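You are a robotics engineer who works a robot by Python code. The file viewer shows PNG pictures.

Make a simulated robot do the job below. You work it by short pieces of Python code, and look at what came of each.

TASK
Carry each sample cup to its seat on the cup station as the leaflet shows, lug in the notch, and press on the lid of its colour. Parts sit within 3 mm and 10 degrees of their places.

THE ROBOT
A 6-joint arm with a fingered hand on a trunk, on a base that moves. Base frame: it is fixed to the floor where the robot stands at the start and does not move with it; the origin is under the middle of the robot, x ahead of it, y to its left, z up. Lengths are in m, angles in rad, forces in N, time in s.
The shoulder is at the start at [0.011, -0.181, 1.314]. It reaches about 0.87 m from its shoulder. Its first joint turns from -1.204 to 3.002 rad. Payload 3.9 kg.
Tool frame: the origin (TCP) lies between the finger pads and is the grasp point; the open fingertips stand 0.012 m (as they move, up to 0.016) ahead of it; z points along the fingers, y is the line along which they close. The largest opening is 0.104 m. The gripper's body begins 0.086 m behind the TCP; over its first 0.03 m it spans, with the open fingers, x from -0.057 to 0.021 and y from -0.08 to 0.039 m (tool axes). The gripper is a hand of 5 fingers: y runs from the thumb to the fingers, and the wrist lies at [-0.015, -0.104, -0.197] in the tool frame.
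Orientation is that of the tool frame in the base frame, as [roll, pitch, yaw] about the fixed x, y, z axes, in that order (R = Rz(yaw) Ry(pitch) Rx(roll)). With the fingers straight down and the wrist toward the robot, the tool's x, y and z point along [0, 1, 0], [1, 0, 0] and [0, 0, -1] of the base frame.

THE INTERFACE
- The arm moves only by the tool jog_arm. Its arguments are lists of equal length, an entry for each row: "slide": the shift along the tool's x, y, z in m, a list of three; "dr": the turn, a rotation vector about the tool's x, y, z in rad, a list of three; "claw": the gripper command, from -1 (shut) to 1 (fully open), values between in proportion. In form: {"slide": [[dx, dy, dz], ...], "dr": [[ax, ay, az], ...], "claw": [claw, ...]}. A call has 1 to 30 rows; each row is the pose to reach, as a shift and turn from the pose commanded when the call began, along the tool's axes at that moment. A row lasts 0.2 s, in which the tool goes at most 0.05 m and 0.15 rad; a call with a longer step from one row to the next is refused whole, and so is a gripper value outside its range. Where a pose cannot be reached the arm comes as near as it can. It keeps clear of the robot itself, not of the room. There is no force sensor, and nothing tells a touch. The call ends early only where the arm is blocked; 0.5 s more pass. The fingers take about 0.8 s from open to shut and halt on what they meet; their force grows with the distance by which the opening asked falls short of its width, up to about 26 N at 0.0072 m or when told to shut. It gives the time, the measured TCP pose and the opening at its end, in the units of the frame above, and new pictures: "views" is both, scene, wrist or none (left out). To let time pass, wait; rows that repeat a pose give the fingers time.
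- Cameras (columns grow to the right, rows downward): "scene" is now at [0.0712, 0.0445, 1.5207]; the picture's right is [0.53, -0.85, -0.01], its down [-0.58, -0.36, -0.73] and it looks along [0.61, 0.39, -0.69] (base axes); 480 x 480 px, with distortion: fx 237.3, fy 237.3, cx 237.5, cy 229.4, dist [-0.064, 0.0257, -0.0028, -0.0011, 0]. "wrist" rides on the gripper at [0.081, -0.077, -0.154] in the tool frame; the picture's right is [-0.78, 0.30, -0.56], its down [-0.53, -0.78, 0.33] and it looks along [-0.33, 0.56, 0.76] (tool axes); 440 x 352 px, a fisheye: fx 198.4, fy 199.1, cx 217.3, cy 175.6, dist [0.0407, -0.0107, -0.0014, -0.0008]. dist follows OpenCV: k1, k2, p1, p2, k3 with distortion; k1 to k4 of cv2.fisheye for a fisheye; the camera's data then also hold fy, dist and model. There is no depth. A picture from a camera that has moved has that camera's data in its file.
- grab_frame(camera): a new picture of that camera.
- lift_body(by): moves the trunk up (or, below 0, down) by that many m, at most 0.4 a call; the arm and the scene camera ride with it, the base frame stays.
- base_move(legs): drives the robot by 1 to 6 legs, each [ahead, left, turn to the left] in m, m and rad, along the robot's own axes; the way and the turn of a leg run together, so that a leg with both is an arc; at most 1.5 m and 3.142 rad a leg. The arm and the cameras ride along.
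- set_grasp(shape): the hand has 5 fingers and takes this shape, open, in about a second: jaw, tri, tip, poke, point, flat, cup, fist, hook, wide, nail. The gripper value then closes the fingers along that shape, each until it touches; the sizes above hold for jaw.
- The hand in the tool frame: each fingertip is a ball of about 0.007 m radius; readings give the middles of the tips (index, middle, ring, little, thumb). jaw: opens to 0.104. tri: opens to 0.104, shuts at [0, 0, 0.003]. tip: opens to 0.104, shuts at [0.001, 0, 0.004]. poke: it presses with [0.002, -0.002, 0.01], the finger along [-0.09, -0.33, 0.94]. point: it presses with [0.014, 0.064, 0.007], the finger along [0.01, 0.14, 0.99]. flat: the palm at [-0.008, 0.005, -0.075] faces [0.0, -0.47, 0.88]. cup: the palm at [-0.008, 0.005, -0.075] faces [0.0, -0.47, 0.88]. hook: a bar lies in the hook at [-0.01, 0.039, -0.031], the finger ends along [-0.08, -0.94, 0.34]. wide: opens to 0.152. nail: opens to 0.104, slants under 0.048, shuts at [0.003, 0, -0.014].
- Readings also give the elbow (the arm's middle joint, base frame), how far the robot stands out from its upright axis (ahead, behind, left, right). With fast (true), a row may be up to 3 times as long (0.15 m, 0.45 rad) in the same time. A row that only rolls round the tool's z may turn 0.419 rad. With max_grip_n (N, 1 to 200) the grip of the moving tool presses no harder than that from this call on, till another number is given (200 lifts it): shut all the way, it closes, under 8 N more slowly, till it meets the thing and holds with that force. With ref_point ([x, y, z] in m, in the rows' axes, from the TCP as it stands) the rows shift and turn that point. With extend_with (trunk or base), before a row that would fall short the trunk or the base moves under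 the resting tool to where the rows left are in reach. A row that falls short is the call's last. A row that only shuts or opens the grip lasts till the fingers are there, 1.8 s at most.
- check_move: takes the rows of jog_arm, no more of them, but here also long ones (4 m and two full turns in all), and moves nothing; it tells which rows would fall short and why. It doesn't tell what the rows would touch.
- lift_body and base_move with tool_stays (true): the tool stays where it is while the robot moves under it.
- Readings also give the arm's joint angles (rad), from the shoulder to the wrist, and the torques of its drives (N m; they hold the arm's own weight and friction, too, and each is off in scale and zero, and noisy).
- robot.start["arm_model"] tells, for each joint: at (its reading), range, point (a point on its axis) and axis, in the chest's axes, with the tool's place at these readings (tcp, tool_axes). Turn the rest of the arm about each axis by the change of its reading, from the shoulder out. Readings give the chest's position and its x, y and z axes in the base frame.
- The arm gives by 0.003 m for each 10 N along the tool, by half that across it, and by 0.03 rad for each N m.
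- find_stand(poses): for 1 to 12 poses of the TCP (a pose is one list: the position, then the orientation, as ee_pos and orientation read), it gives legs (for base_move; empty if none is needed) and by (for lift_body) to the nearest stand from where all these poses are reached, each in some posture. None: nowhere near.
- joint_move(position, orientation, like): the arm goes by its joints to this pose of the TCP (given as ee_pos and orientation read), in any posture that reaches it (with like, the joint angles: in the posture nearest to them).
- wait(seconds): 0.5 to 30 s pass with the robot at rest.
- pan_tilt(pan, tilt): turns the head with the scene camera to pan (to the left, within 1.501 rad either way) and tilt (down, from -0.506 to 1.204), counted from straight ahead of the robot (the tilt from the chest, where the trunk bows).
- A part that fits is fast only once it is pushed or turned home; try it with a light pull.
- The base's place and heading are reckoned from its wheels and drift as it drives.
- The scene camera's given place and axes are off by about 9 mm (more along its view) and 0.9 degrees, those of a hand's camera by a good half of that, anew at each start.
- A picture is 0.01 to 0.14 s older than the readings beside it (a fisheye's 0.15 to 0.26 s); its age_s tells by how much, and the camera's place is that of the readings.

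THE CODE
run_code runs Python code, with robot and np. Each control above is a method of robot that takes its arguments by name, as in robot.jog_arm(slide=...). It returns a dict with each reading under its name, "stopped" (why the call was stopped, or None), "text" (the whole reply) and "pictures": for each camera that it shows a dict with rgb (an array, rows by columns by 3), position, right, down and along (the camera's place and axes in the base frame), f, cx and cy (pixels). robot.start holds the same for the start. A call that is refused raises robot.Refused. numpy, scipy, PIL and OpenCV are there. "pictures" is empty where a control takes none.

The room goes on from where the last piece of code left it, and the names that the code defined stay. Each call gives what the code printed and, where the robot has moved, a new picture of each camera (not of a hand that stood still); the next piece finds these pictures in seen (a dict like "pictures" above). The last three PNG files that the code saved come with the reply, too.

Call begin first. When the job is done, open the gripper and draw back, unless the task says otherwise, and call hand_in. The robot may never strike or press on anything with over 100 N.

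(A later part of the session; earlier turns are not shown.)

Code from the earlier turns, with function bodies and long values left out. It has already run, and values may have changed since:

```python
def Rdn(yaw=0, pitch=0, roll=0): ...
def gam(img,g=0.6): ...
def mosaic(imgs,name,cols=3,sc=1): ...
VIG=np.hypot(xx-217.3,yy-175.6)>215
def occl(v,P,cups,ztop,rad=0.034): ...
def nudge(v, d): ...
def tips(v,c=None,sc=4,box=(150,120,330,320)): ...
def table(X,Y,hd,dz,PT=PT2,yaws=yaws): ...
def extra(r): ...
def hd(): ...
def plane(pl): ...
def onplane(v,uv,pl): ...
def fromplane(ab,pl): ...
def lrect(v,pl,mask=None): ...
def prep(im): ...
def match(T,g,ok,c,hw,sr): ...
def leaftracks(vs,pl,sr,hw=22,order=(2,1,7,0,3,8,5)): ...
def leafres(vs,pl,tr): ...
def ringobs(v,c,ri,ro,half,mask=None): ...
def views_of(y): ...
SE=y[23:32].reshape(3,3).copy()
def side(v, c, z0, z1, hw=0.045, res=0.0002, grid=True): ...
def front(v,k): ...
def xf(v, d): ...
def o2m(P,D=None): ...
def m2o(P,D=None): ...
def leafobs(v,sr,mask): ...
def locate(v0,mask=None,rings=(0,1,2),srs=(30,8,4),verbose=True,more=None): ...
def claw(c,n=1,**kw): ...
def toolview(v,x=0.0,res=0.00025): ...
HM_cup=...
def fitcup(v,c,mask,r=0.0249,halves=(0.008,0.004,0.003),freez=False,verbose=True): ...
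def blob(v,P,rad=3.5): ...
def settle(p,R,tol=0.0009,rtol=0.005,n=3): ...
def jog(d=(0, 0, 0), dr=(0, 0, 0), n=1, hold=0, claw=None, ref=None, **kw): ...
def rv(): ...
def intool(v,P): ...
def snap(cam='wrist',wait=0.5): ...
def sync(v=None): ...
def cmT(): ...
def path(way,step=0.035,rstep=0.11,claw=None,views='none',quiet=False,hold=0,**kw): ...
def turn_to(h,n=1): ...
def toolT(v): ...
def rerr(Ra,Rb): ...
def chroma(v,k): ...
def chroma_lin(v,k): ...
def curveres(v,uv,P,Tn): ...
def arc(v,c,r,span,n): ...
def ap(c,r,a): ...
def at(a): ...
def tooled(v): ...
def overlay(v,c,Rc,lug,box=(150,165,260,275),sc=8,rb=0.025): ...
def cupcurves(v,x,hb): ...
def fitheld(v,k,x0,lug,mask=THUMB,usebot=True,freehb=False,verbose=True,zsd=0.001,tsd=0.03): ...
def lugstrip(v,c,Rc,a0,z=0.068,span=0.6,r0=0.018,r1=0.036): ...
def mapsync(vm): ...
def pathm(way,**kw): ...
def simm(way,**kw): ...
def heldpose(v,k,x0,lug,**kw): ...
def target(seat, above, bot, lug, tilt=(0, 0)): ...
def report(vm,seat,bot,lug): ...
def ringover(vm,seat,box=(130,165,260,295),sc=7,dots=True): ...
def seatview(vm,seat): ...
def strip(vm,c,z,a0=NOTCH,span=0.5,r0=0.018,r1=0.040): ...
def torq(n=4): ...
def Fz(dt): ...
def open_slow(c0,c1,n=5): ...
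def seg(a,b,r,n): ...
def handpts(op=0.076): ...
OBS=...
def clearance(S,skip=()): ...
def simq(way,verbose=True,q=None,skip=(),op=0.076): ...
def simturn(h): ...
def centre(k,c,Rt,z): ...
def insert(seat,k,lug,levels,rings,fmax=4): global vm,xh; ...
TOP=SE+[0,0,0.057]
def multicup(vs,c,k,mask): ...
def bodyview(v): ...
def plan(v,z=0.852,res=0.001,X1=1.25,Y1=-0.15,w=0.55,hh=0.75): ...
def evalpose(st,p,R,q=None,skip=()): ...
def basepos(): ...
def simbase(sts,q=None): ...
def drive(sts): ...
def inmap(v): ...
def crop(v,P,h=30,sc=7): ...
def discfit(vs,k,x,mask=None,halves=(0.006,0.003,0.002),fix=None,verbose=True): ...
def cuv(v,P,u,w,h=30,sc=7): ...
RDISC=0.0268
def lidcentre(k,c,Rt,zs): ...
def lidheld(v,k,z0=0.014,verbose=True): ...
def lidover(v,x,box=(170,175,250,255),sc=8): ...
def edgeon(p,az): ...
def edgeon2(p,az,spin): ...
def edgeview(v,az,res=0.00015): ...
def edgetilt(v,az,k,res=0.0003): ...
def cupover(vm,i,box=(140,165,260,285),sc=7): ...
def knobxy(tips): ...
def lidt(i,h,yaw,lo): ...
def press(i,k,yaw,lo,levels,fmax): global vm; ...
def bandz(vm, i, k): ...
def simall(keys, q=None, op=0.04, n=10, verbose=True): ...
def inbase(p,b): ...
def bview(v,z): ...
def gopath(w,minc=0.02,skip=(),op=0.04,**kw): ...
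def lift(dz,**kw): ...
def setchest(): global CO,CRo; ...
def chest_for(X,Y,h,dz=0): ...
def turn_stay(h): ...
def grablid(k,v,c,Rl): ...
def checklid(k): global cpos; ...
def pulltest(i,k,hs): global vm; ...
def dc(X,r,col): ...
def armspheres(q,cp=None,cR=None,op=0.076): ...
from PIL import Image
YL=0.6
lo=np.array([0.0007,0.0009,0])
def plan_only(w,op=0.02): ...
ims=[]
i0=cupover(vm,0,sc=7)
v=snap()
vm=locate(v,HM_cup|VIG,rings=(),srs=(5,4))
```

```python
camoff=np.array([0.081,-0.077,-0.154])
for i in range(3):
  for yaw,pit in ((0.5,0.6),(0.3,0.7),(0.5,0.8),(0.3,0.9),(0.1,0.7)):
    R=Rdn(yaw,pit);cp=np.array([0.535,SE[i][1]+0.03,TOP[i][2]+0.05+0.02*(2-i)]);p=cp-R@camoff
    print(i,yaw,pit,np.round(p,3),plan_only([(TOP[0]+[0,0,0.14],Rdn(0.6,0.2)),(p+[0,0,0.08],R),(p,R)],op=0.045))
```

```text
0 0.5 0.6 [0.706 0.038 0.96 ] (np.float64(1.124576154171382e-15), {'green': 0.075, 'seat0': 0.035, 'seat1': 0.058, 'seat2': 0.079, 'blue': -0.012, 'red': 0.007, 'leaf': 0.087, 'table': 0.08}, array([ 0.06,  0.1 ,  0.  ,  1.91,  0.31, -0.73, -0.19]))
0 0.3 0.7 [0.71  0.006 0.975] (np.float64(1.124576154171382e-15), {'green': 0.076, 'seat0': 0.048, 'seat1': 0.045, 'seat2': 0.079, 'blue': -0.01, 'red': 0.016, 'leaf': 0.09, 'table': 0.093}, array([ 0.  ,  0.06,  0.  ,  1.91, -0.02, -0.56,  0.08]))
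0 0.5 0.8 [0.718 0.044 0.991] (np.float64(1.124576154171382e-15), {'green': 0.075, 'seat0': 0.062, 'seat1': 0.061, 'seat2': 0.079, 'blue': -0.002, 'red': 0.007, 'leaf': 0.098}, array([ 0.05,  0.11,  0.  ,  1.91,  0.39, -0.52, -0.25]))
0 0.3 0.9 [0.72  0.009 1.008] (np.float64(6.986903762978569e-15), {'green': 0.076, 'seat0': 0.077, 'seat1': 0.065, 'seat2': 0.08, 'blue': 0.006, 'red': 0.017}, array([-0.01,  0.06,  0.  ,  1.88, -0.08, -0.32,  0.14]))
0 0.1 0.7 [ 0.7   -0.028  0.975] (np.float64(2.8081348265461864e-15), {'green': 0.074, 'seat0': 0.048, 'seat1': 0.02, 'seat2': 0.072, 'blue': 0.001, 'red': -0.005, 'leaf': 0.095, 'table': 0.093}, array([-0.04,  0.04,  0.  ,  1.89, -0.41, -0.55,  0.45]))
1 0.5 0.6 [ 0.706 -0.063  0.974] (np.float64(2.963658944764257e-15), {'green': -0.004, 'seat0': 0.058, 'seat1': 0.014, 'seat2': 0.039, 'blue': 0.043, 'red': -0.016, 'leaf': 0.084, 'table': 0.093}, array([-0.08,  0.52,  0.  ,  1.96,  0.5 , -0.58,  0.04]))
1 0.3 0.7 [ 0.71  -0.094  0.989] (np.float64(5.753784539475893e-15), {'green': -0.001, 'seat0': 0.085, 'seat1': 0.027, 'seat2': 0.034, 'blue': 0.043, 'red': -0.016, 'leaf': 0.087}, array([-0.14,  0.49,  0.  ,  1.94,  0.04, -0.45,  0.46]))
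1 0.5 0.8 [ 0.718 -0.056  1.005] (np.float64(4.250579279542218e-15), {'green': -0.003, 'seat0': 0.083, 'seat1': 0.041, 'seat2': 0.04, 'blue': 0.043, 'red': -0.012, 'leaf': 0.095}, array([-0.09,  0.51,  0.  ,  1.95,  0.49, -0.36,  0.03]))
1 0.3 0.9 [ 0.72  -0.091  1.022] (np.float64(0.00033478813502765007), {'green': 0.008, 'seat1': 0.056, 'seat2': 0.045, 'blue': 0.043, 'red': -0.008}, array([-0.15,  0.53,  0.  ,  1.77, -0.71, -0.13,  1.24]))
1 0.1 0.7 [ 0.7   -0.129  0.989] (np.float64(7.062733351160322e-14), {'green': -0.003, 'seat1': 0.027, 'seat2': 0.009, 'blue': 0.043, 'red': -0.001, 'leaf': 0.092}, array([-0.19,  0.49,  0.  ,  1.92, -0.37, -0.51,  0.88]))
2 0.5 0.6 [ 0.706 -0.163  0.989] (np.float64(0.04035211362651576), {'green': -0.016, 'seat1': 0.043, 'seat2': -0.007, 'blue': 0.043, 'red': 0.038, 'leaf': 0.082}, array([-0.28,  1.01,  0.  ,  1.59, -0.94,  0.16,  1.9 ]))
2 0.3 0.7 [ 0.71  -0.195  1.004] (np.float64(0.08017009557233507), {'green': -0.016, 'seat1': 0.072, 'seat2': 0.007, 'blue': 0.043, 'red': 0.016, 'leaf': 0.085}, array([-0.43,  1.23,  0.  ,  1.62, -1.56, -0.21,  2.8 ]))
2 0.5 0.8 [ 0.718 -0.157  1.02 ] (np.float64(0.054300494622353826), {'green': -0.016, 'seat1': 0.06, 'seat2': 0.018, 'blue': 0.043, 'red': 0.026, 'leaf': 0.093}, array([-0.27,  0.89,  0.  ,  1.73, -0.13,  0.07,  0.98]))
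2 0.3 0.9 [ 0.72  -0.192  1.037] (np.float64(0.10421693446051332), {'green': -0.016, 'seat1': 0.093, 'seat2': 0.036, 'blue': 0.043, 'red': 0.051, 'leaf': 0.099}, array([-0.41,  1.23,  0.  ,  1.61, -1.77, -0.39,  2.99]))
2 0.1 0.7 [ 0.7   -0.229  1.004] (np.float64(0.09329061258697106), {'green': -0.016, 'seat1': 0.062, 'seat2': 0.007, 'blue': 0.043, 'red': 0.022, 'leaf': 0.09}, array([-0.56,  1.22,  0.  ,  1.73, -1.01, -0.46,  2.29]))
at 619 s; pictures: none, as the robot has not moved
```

```python
DM=vm['D'];mapsync(vm)
VS=[vm]
for p,R in (([0.665,0.0,1.075],Rdn(0.5,0.45)),([0.665,-0.09,1.10],Rdn(0.4,0.45)),([0.665,-0.19,1.115],Rdn(0.3,0.35))):
    print(plan_only([(p,R)],op=0.045))
    gopath([(p,R)],op=0.045,hold=2,minc=0.025)
    v=snap();vm=locate(v,HM_cup|VIG,rings=(),srs=(6,4));VS.append(vm)
mosaic([gam(x['rgb'],0.7) for x in VS],'a.png',2,2)
```

```text
(np.float64(8.270550686563436e-16), {'seat1': 0.092, 'blue': 0.04, 'red': 0.049}, array([ 0.15,  0.29,  0.  ,  2.27,  0.34, -1.29,  0.07]))
  plan worst 0.0000 dq 0.11 {'blue': 0.041, 'red': 0.049}
T [0.6616 0.0116 1.0728] w 0.0417 q [ 0.15  0.27  0.    2.28  0.33 -1.29  0.06] err mm [-1.9  1.3 -2.2] mrad [ 7. -1.  5.] 
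locate: leaf 22 ring 0 med 0.04 d [  1.9 -11.4   0.5   0.2  -0.4 -22.9] sd [0.5 0.8 0.4 1.7 1.8 2.9] toolmap [ 0.6634 -0.0001  1.0741]
(np.float64(1.5153037151499878e-08), {'green': 0.067, 'blue': 0.073, 'red': 0.051}, array([-0.16,  1.06,  0.  ,  2.31,  0.4 , -0.87,  0.76]))
  plan worst 0.0000 dq 0.29 {'red': 0.051}
T [ 0.666  -0.0784  1.0978] w 0.0417 q [-0.13  1.01  0.    2.32  0.42 -0.91  0.7 ] err mm [ 0.2  1.2 -2.2] mrad [8. 3. 5.] 
locate: leaf 37 ring 0 med 0.06 d [ -0.7 -11.9   0.9   0.2  -0.6 -22.5] sd [0.7 0.7 0.5 1.7 1.8 2.9] toolmap [ 0.6659 -0.0911  1.0996]
(np.float64(0.1860961991676677), {'green': 0.056, 'red': 0.056}, array([-0.39,  1.74,  0.  ,  2.34,  0.95, -0.39,  0.79]))
  plan worst 0.1856 dq 0.29 {'red': 0.06}
Traceback (most recent call last):
  File "code122", line 5, in <module>
    gopath([(p,R)],op=0.045,hold=2,minc=0.025)
    ~~~~~~^^^^^^^^^^^^^^^^^^^^^^^^^^^^^^^^^^^^
  File "code92", line 10, in gopath
    assert worst<2e-3 and dq<0.35 and min(cl.values())>minc
           ^^^^^^^^^^^^^^^^^^^^^^^^^^^^^^^^^^^^^^^^^^^^^^^^
AssertionError
at 623 s; pictures: scene, wrist
```

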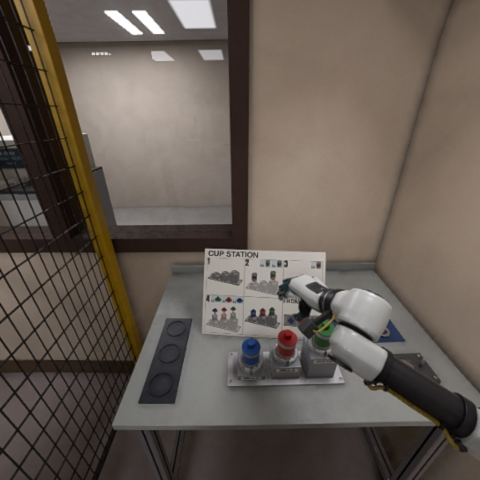

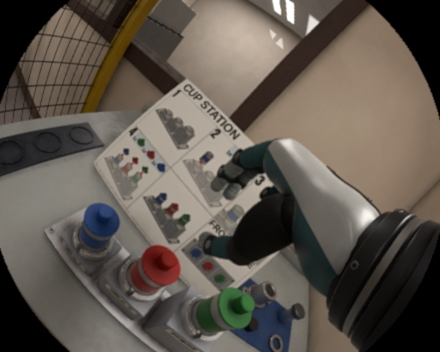

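```python
gopath([([0.66,-0.03,1.15],Rdn(0.45,0.4))],op=0.045,minc=0.025)
d=simbase([(0.0,0.0,0.33,0),(-0.03,-0.04,0.33,0)]);assert d>0.04
drive([(0.0,0.0,0.33),(-0.03,-0.04,0.33)])
v=snap();vm=locate(v,HM_cup|VIG,rings=(),srs=(30,10,4));DM=vm['D'];mapsync(vm);VS.append(vm)
for p,R in (([0.57,-0.05,1.03],Rdn(0.3,0.7)),([0.57,-0.13,1.03],Rdn(0.3,0.7)),([0.57,-0.21,1.06],Rdn(0.2,0.7)),([0.57,0.0,1.0],Rdn(0.3,0.7))):
    print(p,plan_only([(p,R)],op=0.045))
```

```text
plan worst 0.0000 dq 0.17 {}
T [ 0.6589 -0.022   1.1507] w 0.0417 q [ 0.31  0.48  0.    2.37  0.45 -1.53  0.27] err mm [-0.3 -2.2  0.7] mrad [ 6. -5.  1.] 
base near {}
drive None [] (array([-0.0036,  0.0036,  0.    ]), np.float64(0.32472058220748506)) tcp [ 0.5459 -0.0904  1.1517]
drive None [] (array([-0.0248, -0.037 ,  0.    ]), np.float64(0.32472058220748506)) tcp [ 0.5206 -0.1344  1.1511]
locate: leaf 34 ring 0 med 0.09 d [ -0.5  -8.6   0.3   0.4  -0.4 -24.2] sd [1.4 1.6 0.7 1.8 1.7 4.3] toolmap [ 0.5195 -0.1426  1.1511]
[0.57, -0.05, 1.03] (np.float64(3.511144504006228e-14), {'green': 0.087, 'seat1': 0.089, 'blue': 0.076, 'red': 0.047}, array([ 0.12, -0.15,  0.  ,  1.98, -0.11, -0.75, -0.06]))
[0.57, -0.13, 1.03] (np.float64(1.0483411396853865e-13), {'green': 0.04, 'seat1': 0.09, 'seat2': 0.07, 'red': 0.043}, array([ 0.02,  0.19,  0.  ,  2.05,  0.03, -0.72,  0.17]))
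[0.57, -0.21, 1.06] (np.float64(4.0864654131900393e-13), {'green': 0.034, 'seat2': 0.081}, array([-0.09,  0.54,  0.  ,  2.1 , -0.06, -0.7 ,  0.61]))
[0.57, 0.0, 1.0] (np.float64(4.1080339410984505e-14), {'seat0': 0.091, 'seat1': 0.089, 'blue': 0.042, 'red': 0.057}, array([ 0.13, -0.3 ,  0.  ,  1.84, -0.22, -0.61, -0.1 ]))
at 629 s; pictures: scene, wrist
```

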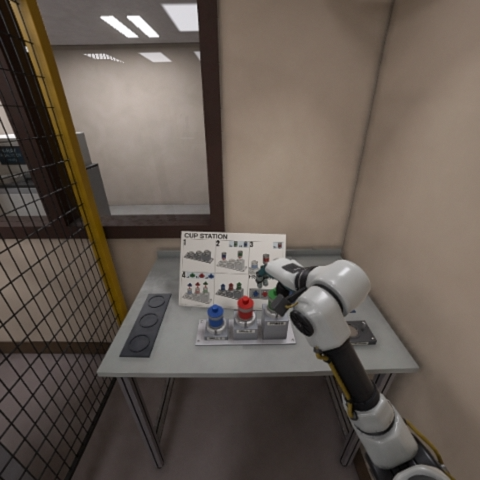

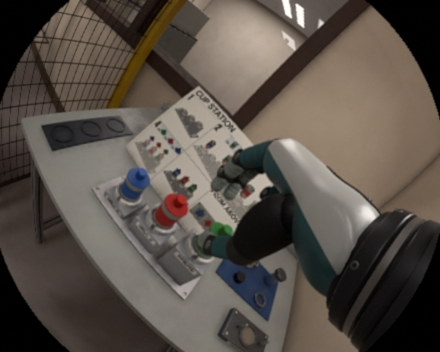

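```python
FV=[]
for p,R in (([0.555,-0.23,1.05],Rdn(0.2,0.75)),([0.555,-0.14,1.02],Rdn(0.25,0.75)),([0.555,-0.05,1.0],Rdn(0.3,0.75))):
    r_=plan_only([(p,R)],op=0.045);print(r_)
    assert min(r_[1].values(),default=1)>0.035
    gopath([(p,R)],op=0.045,hold=3,minc=0.03)
    v=snap();vm=locate(v,HM_cup|VIG,rings=(),srs=(8,4));FV.append(vm)
ims=[side(FV[2-i],TOP[i],TOP[i][2]-0.095,TOP[i][2]+0.04,hw=0.05) for i in range(3)]
mosaic(ims,'a.png',3,1)
mosaic([gam(x['rgb'],0.7) for x in FV],'b.png',3,1.5) if False else mosaic([gam(x['rgb'],0.7) for x in FV],'b.png',2,2)
```

```text
(np.float64(1.8867978827022603e-12), {'green': 0.046, 'seat2': 0.085}, array([-0.23,  0.66,  0.  ,  2.06, -0.27, -0.53,  0.93]))
  plan worst 0.0000 dq 0.22 {'green': 0.046}
T [ 0.5582 -0.2193  1.0504] w 0.0417 q [-0.22  0.64  0.    2.07 -0.25 -0.55  0.87] err mm [0.7 1.2 0.4] mrad [1. 2. 1.] 
locate: leaf 40 ring 0 med 0.07 d [ -5.4 -10.   -0.    0.6   0.3 -27.7] sd [1.6 1.2 0.6 1.4 1.6 4.1] toolmap [ 0.5522 -0.2291  1.0498]
(np.float64(1.0119342643363566e-13), {'green': 0.035, 'seat1': 0.094, 'seat2': 0.069, 'red': 0.053}, array([-0.06,  0.16,  0.  ,  2.05, -0.1 , -0.6 ,  0.26]))
Traceback (most recent call last):
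  File "code124", line 4, in <module>
    assert min(r_[1].values(),default=1)>0.035
           ^^^^^^^^^^^^^^^^^^^^^^^^^^^^^^^^^^^
AssertionError
at 632 s; pictures: scene, wrist
```

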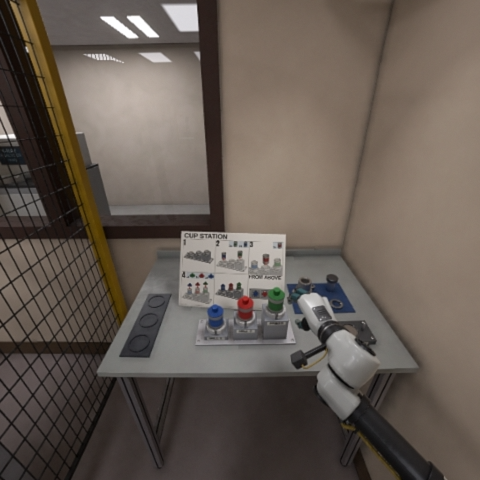

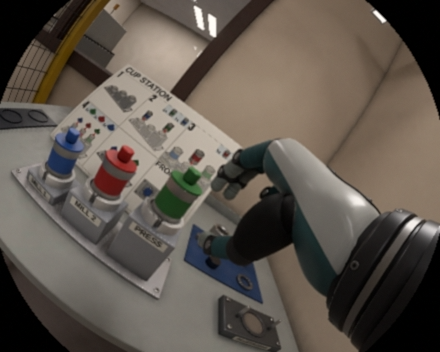

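```python
for p,R in (([0.54,-0.15,1.03],Rdn(0.25,0.75)),([0.54,-0.05,1.0],Rdn(0.3,0.75))):
    r_=plan_only([(p,R)],op=0.045);print(r_)
    assert min(r_[1].values(),default=1)>0.035
    gopath([(p,R)],op=0.045,hold=3,minc=0.03)
    v=snap();vm=locate(v,HM_cup|VIG,rings=(),srs=(8,4));FV.append(vm)
ims=[side(FV[2-i],TOP[i],TOP[i][2]-0.095,TOP[i][2]+0.04,hw=0.05) for i in range(3)]
mosaic(ims,'a.png',3,1)
mosaic([gam(x['rgb'],0.7) for x in FV],'b.png',2,2)
```

```text
(np.float64(1.1647772992005249e-13), {'green': 0.042, 'seat2': 0.08, 'red': 0.074}, array([-0.11,  0.21,  0.  ,  2.12, -0.11, -0.63,  0.31]))
  plan worst 0.0000 dq 0.15 {'green': 0.043}
T [ 0.5405 -0.1414  1.0298] w 0.0417 q [-0.1   0.19  0.    2.13 -0.11 -0.64  0.28] err mm [-0.1 -0.5 -0.2] mrad [-3.  1. -4.] 
locate: leaf 35 ring 0 med 0.08 d [ -2.5  -8.2   0.3   0.1  -0.3 -27.7] sd [1.5 1.8 0.6 1.5 1.6 5.4] toolmap [ 0.538  -0.1487  1.0304]
(np.float64(3.4451362686328634e-16), {'green': 0.063, 'seat1': 0.09, 'seat2': 0.084, 'blue': 0.078, 'red': 0.055}, array([-0.02, -0.19,  0.  ,  2.  , -0.1 , -0.58, -0.1 ]))
  plan worst 0.0000 dq 0.09 {'red': 0.055}
  !! ["out of reach, approached as far as the arm can: row 2 (row 2: the arm would meet the robot's body; short by 0.029 m and 0.017 rad)"]
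  !! SHORT, resync
T [ 0.5408 -0.1023  1.0174] w 0.0417 q [-0.06  0.01  0.    2.09 -0.1  -0.63  0.1 ] err mm [  2.6 -61.4  17.4] mrad [ -0.   0. -31.] 
locate: leaf 32 ring 0 med 0.08 d [ -1.5  -9.5   0.   -0.1   0.1 -25.7] sd [1.5 1.8 0.6 1.6 1.6 5.4] toolmap [ 0.5378 -0.1104  1.0179]
at 635 s; pictures: scene, wrist, a.png, b.png
```

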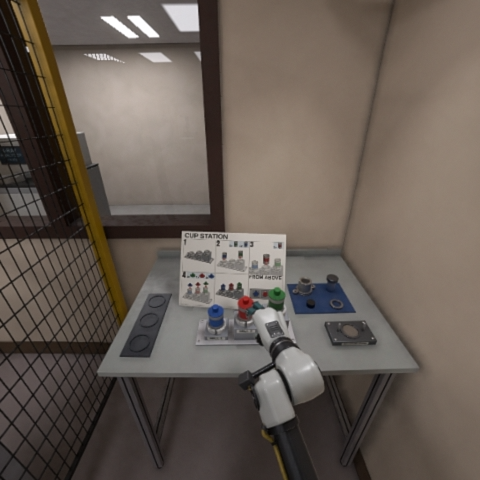

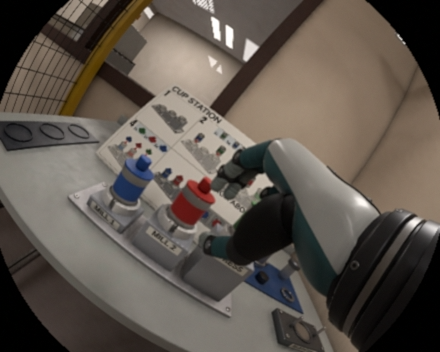

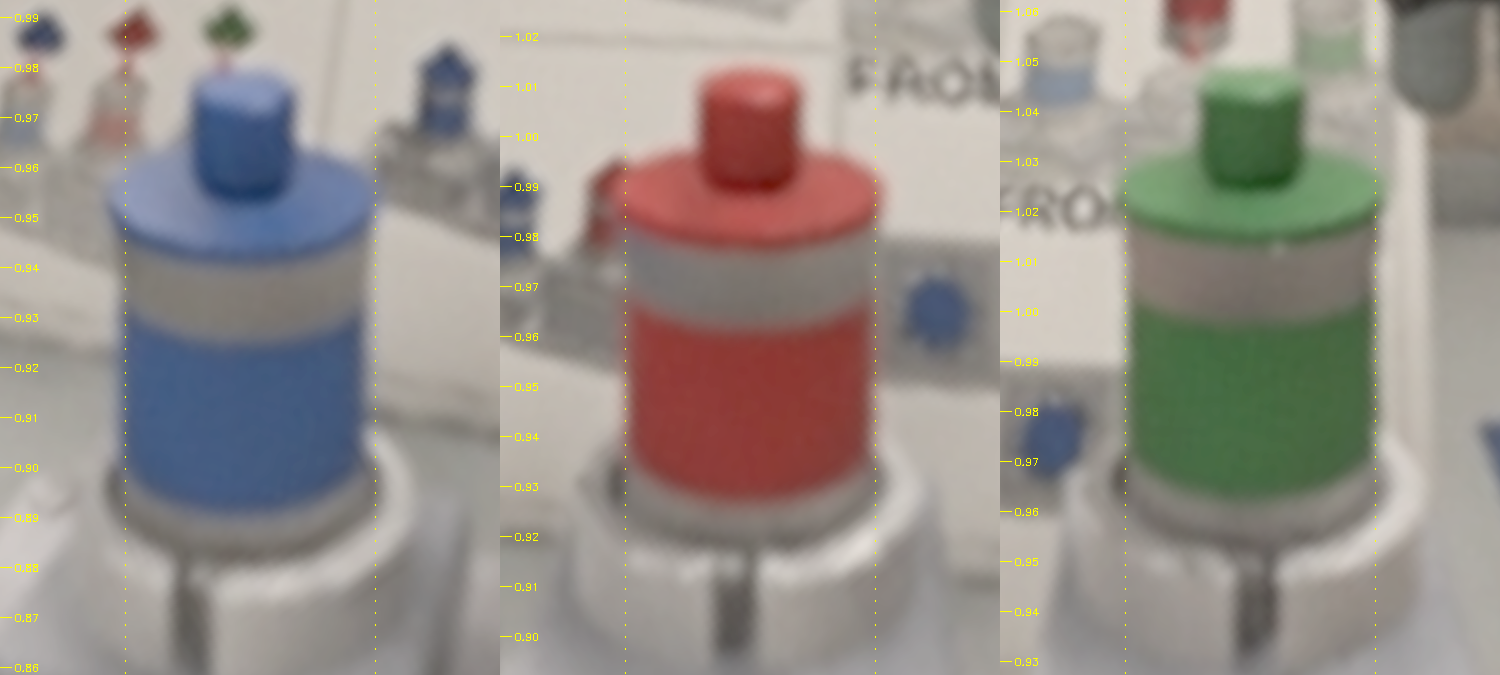

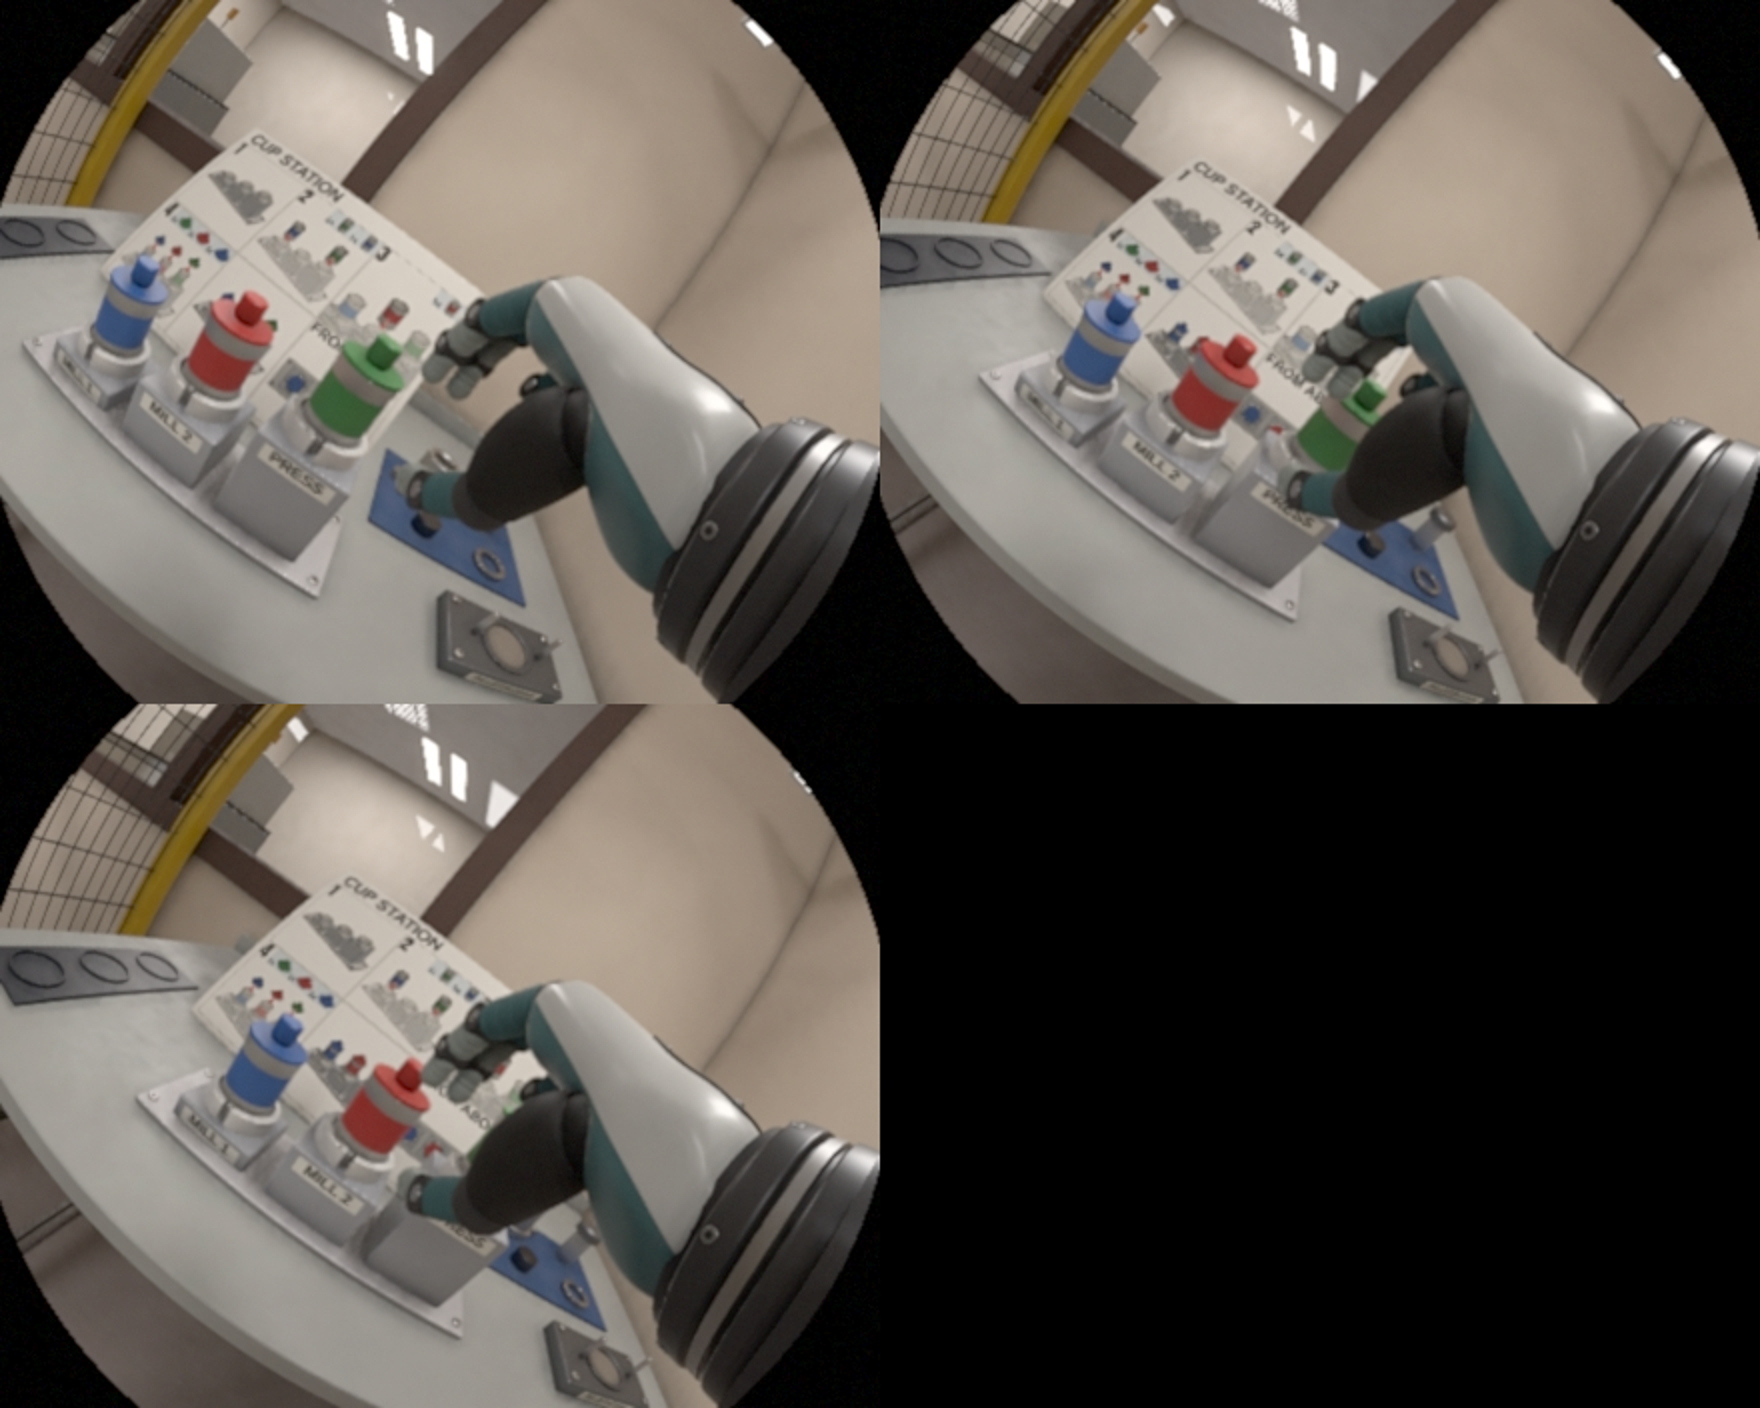

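```python
for i,k in enumerate('brg'):
    vs=VS[1:3]+[FV[0]]+([FV[1],FV[2]] if i<2 else [])
    x=discfit(vs,k,np.r_[TOP[i][:2],TOP[i][2]+0.002,RDISC],mask=HM_cup|VIG,halves=(0.003,0.002))
    print(k,'lid - seat ring, mm',np.round((x[:3]-SE[i])*1000,1),'band',[round(bandz(f,i,k)*1000,1) for f in vs[2:]])
gopath([([0.53,-0.17,1.08],Rdn(0.28,0.7)),([0.52,-0.17,1.22],Rdn(0.35,0.55))],op=0.045,minc=0.03)
claw(1)
r=robot.wait(seconds=3)
v=snap('scene');Image.fromarray(v['rgb']).crop((110,200,410,400)).resize((1500,1000),Image.BICUBIC).save('final.png')
```

```text
b disc [0.6574 0.0066 0.9552 0.0271] 227 0.07
b lid - seat ring, mm [ 0.   0.  59.3] band [np.float64(-0.1), np.float64(-0.0), np.float64(-0.3)]
r disc [ 0.6552 -0.0945  0.9894  0.0271] 221 0.09
r lid - seat ring, mm [ 0.4 -0.8 58.6] band [np.float64(0.8), np.float64(0.9), np.float64(1.0)]
g disc [ 0.653  -0.1949  1.0245  0.0273] 102 0.08
g lid - seat ring, mm [ 0.8 -0.6 58.2] band [np.float64(1.4)]
  plan worst 0.0000 dq 0.13 {}
T [ 0.5215 -0.1619  1.2194] w 0.0417 q [ 0.32  0.72  0.    2.46  0.45 -1.44  0.52] err mm [ 0.4 -0.6 -0.6] mrad [-5. -1.  2.] 
w 0.1024 tips [[0.009, 0.0584, 0.0025], [-0.0078, 0.0595, 0.0037], [-0.0243, -0.0077, -0.055], [-0.0359, -0.0083, -0.0626], [0.0003, -0.0584, 0.001]] []
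at 642 s; pictures: scene, wrist, final.png
```

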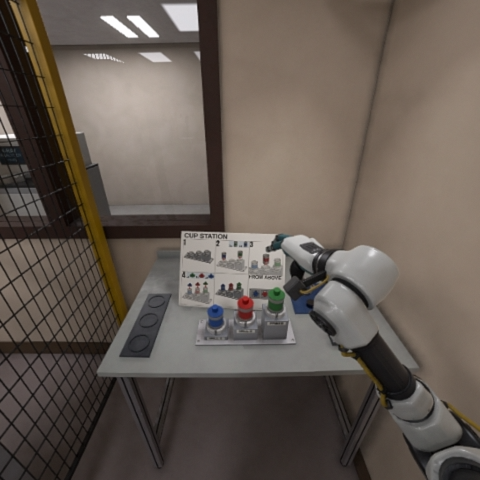

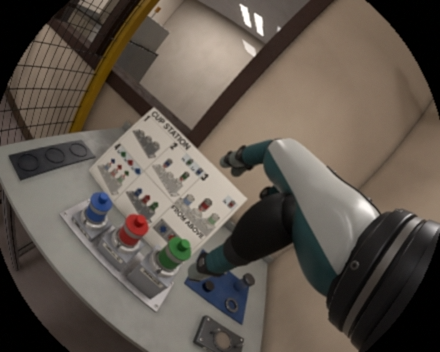

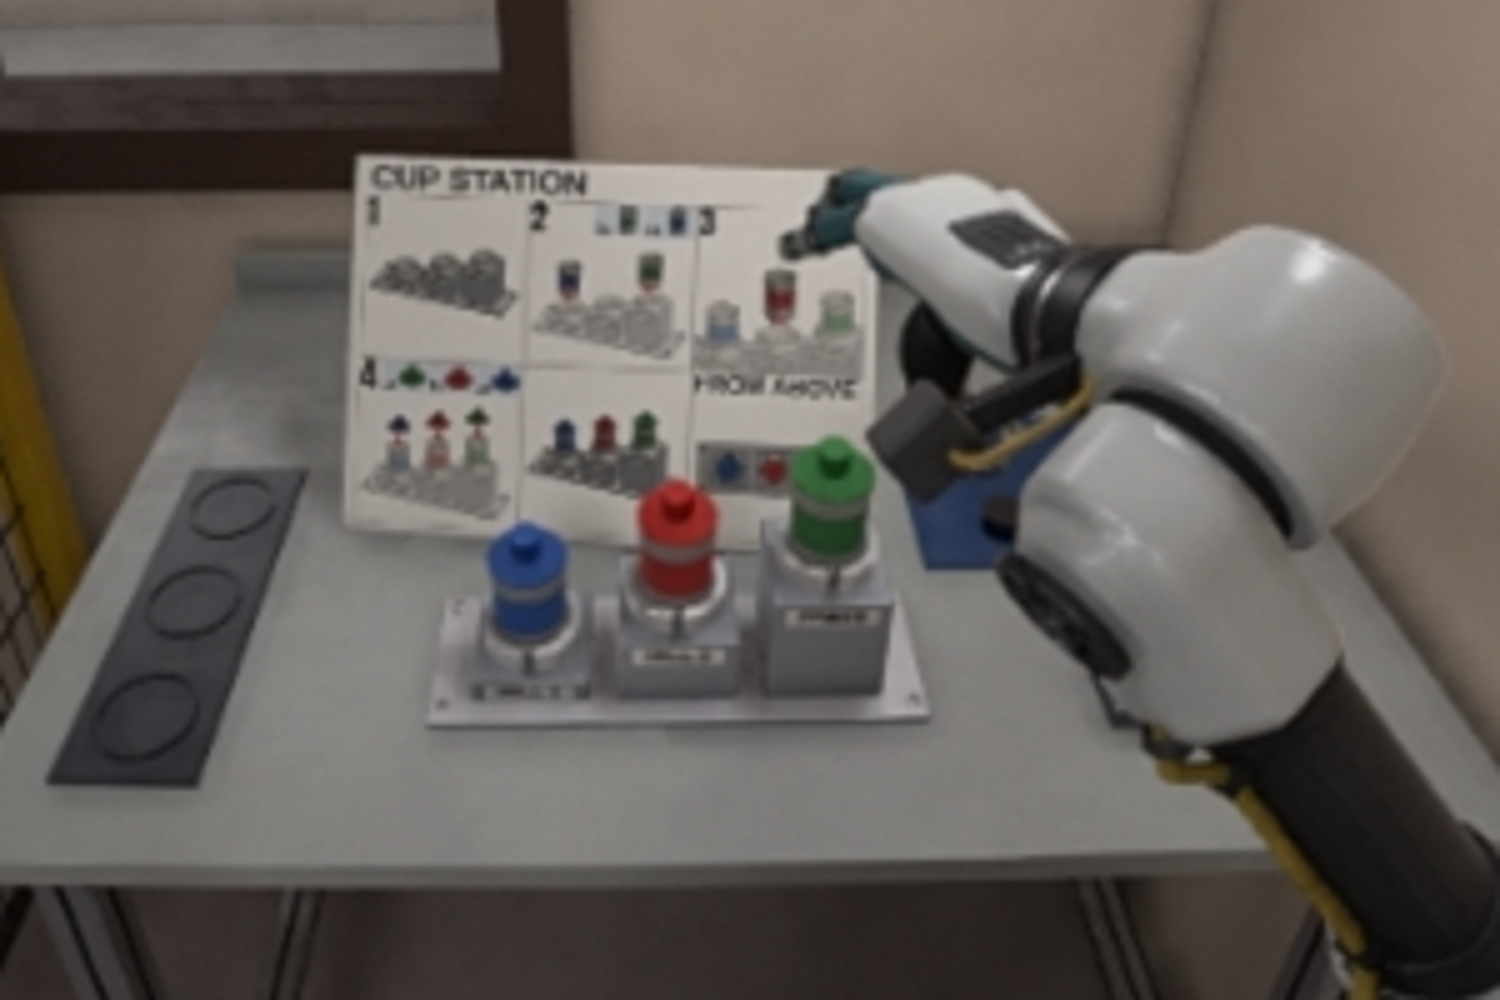

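Request:
hand_in()

```text
Handed in.
```

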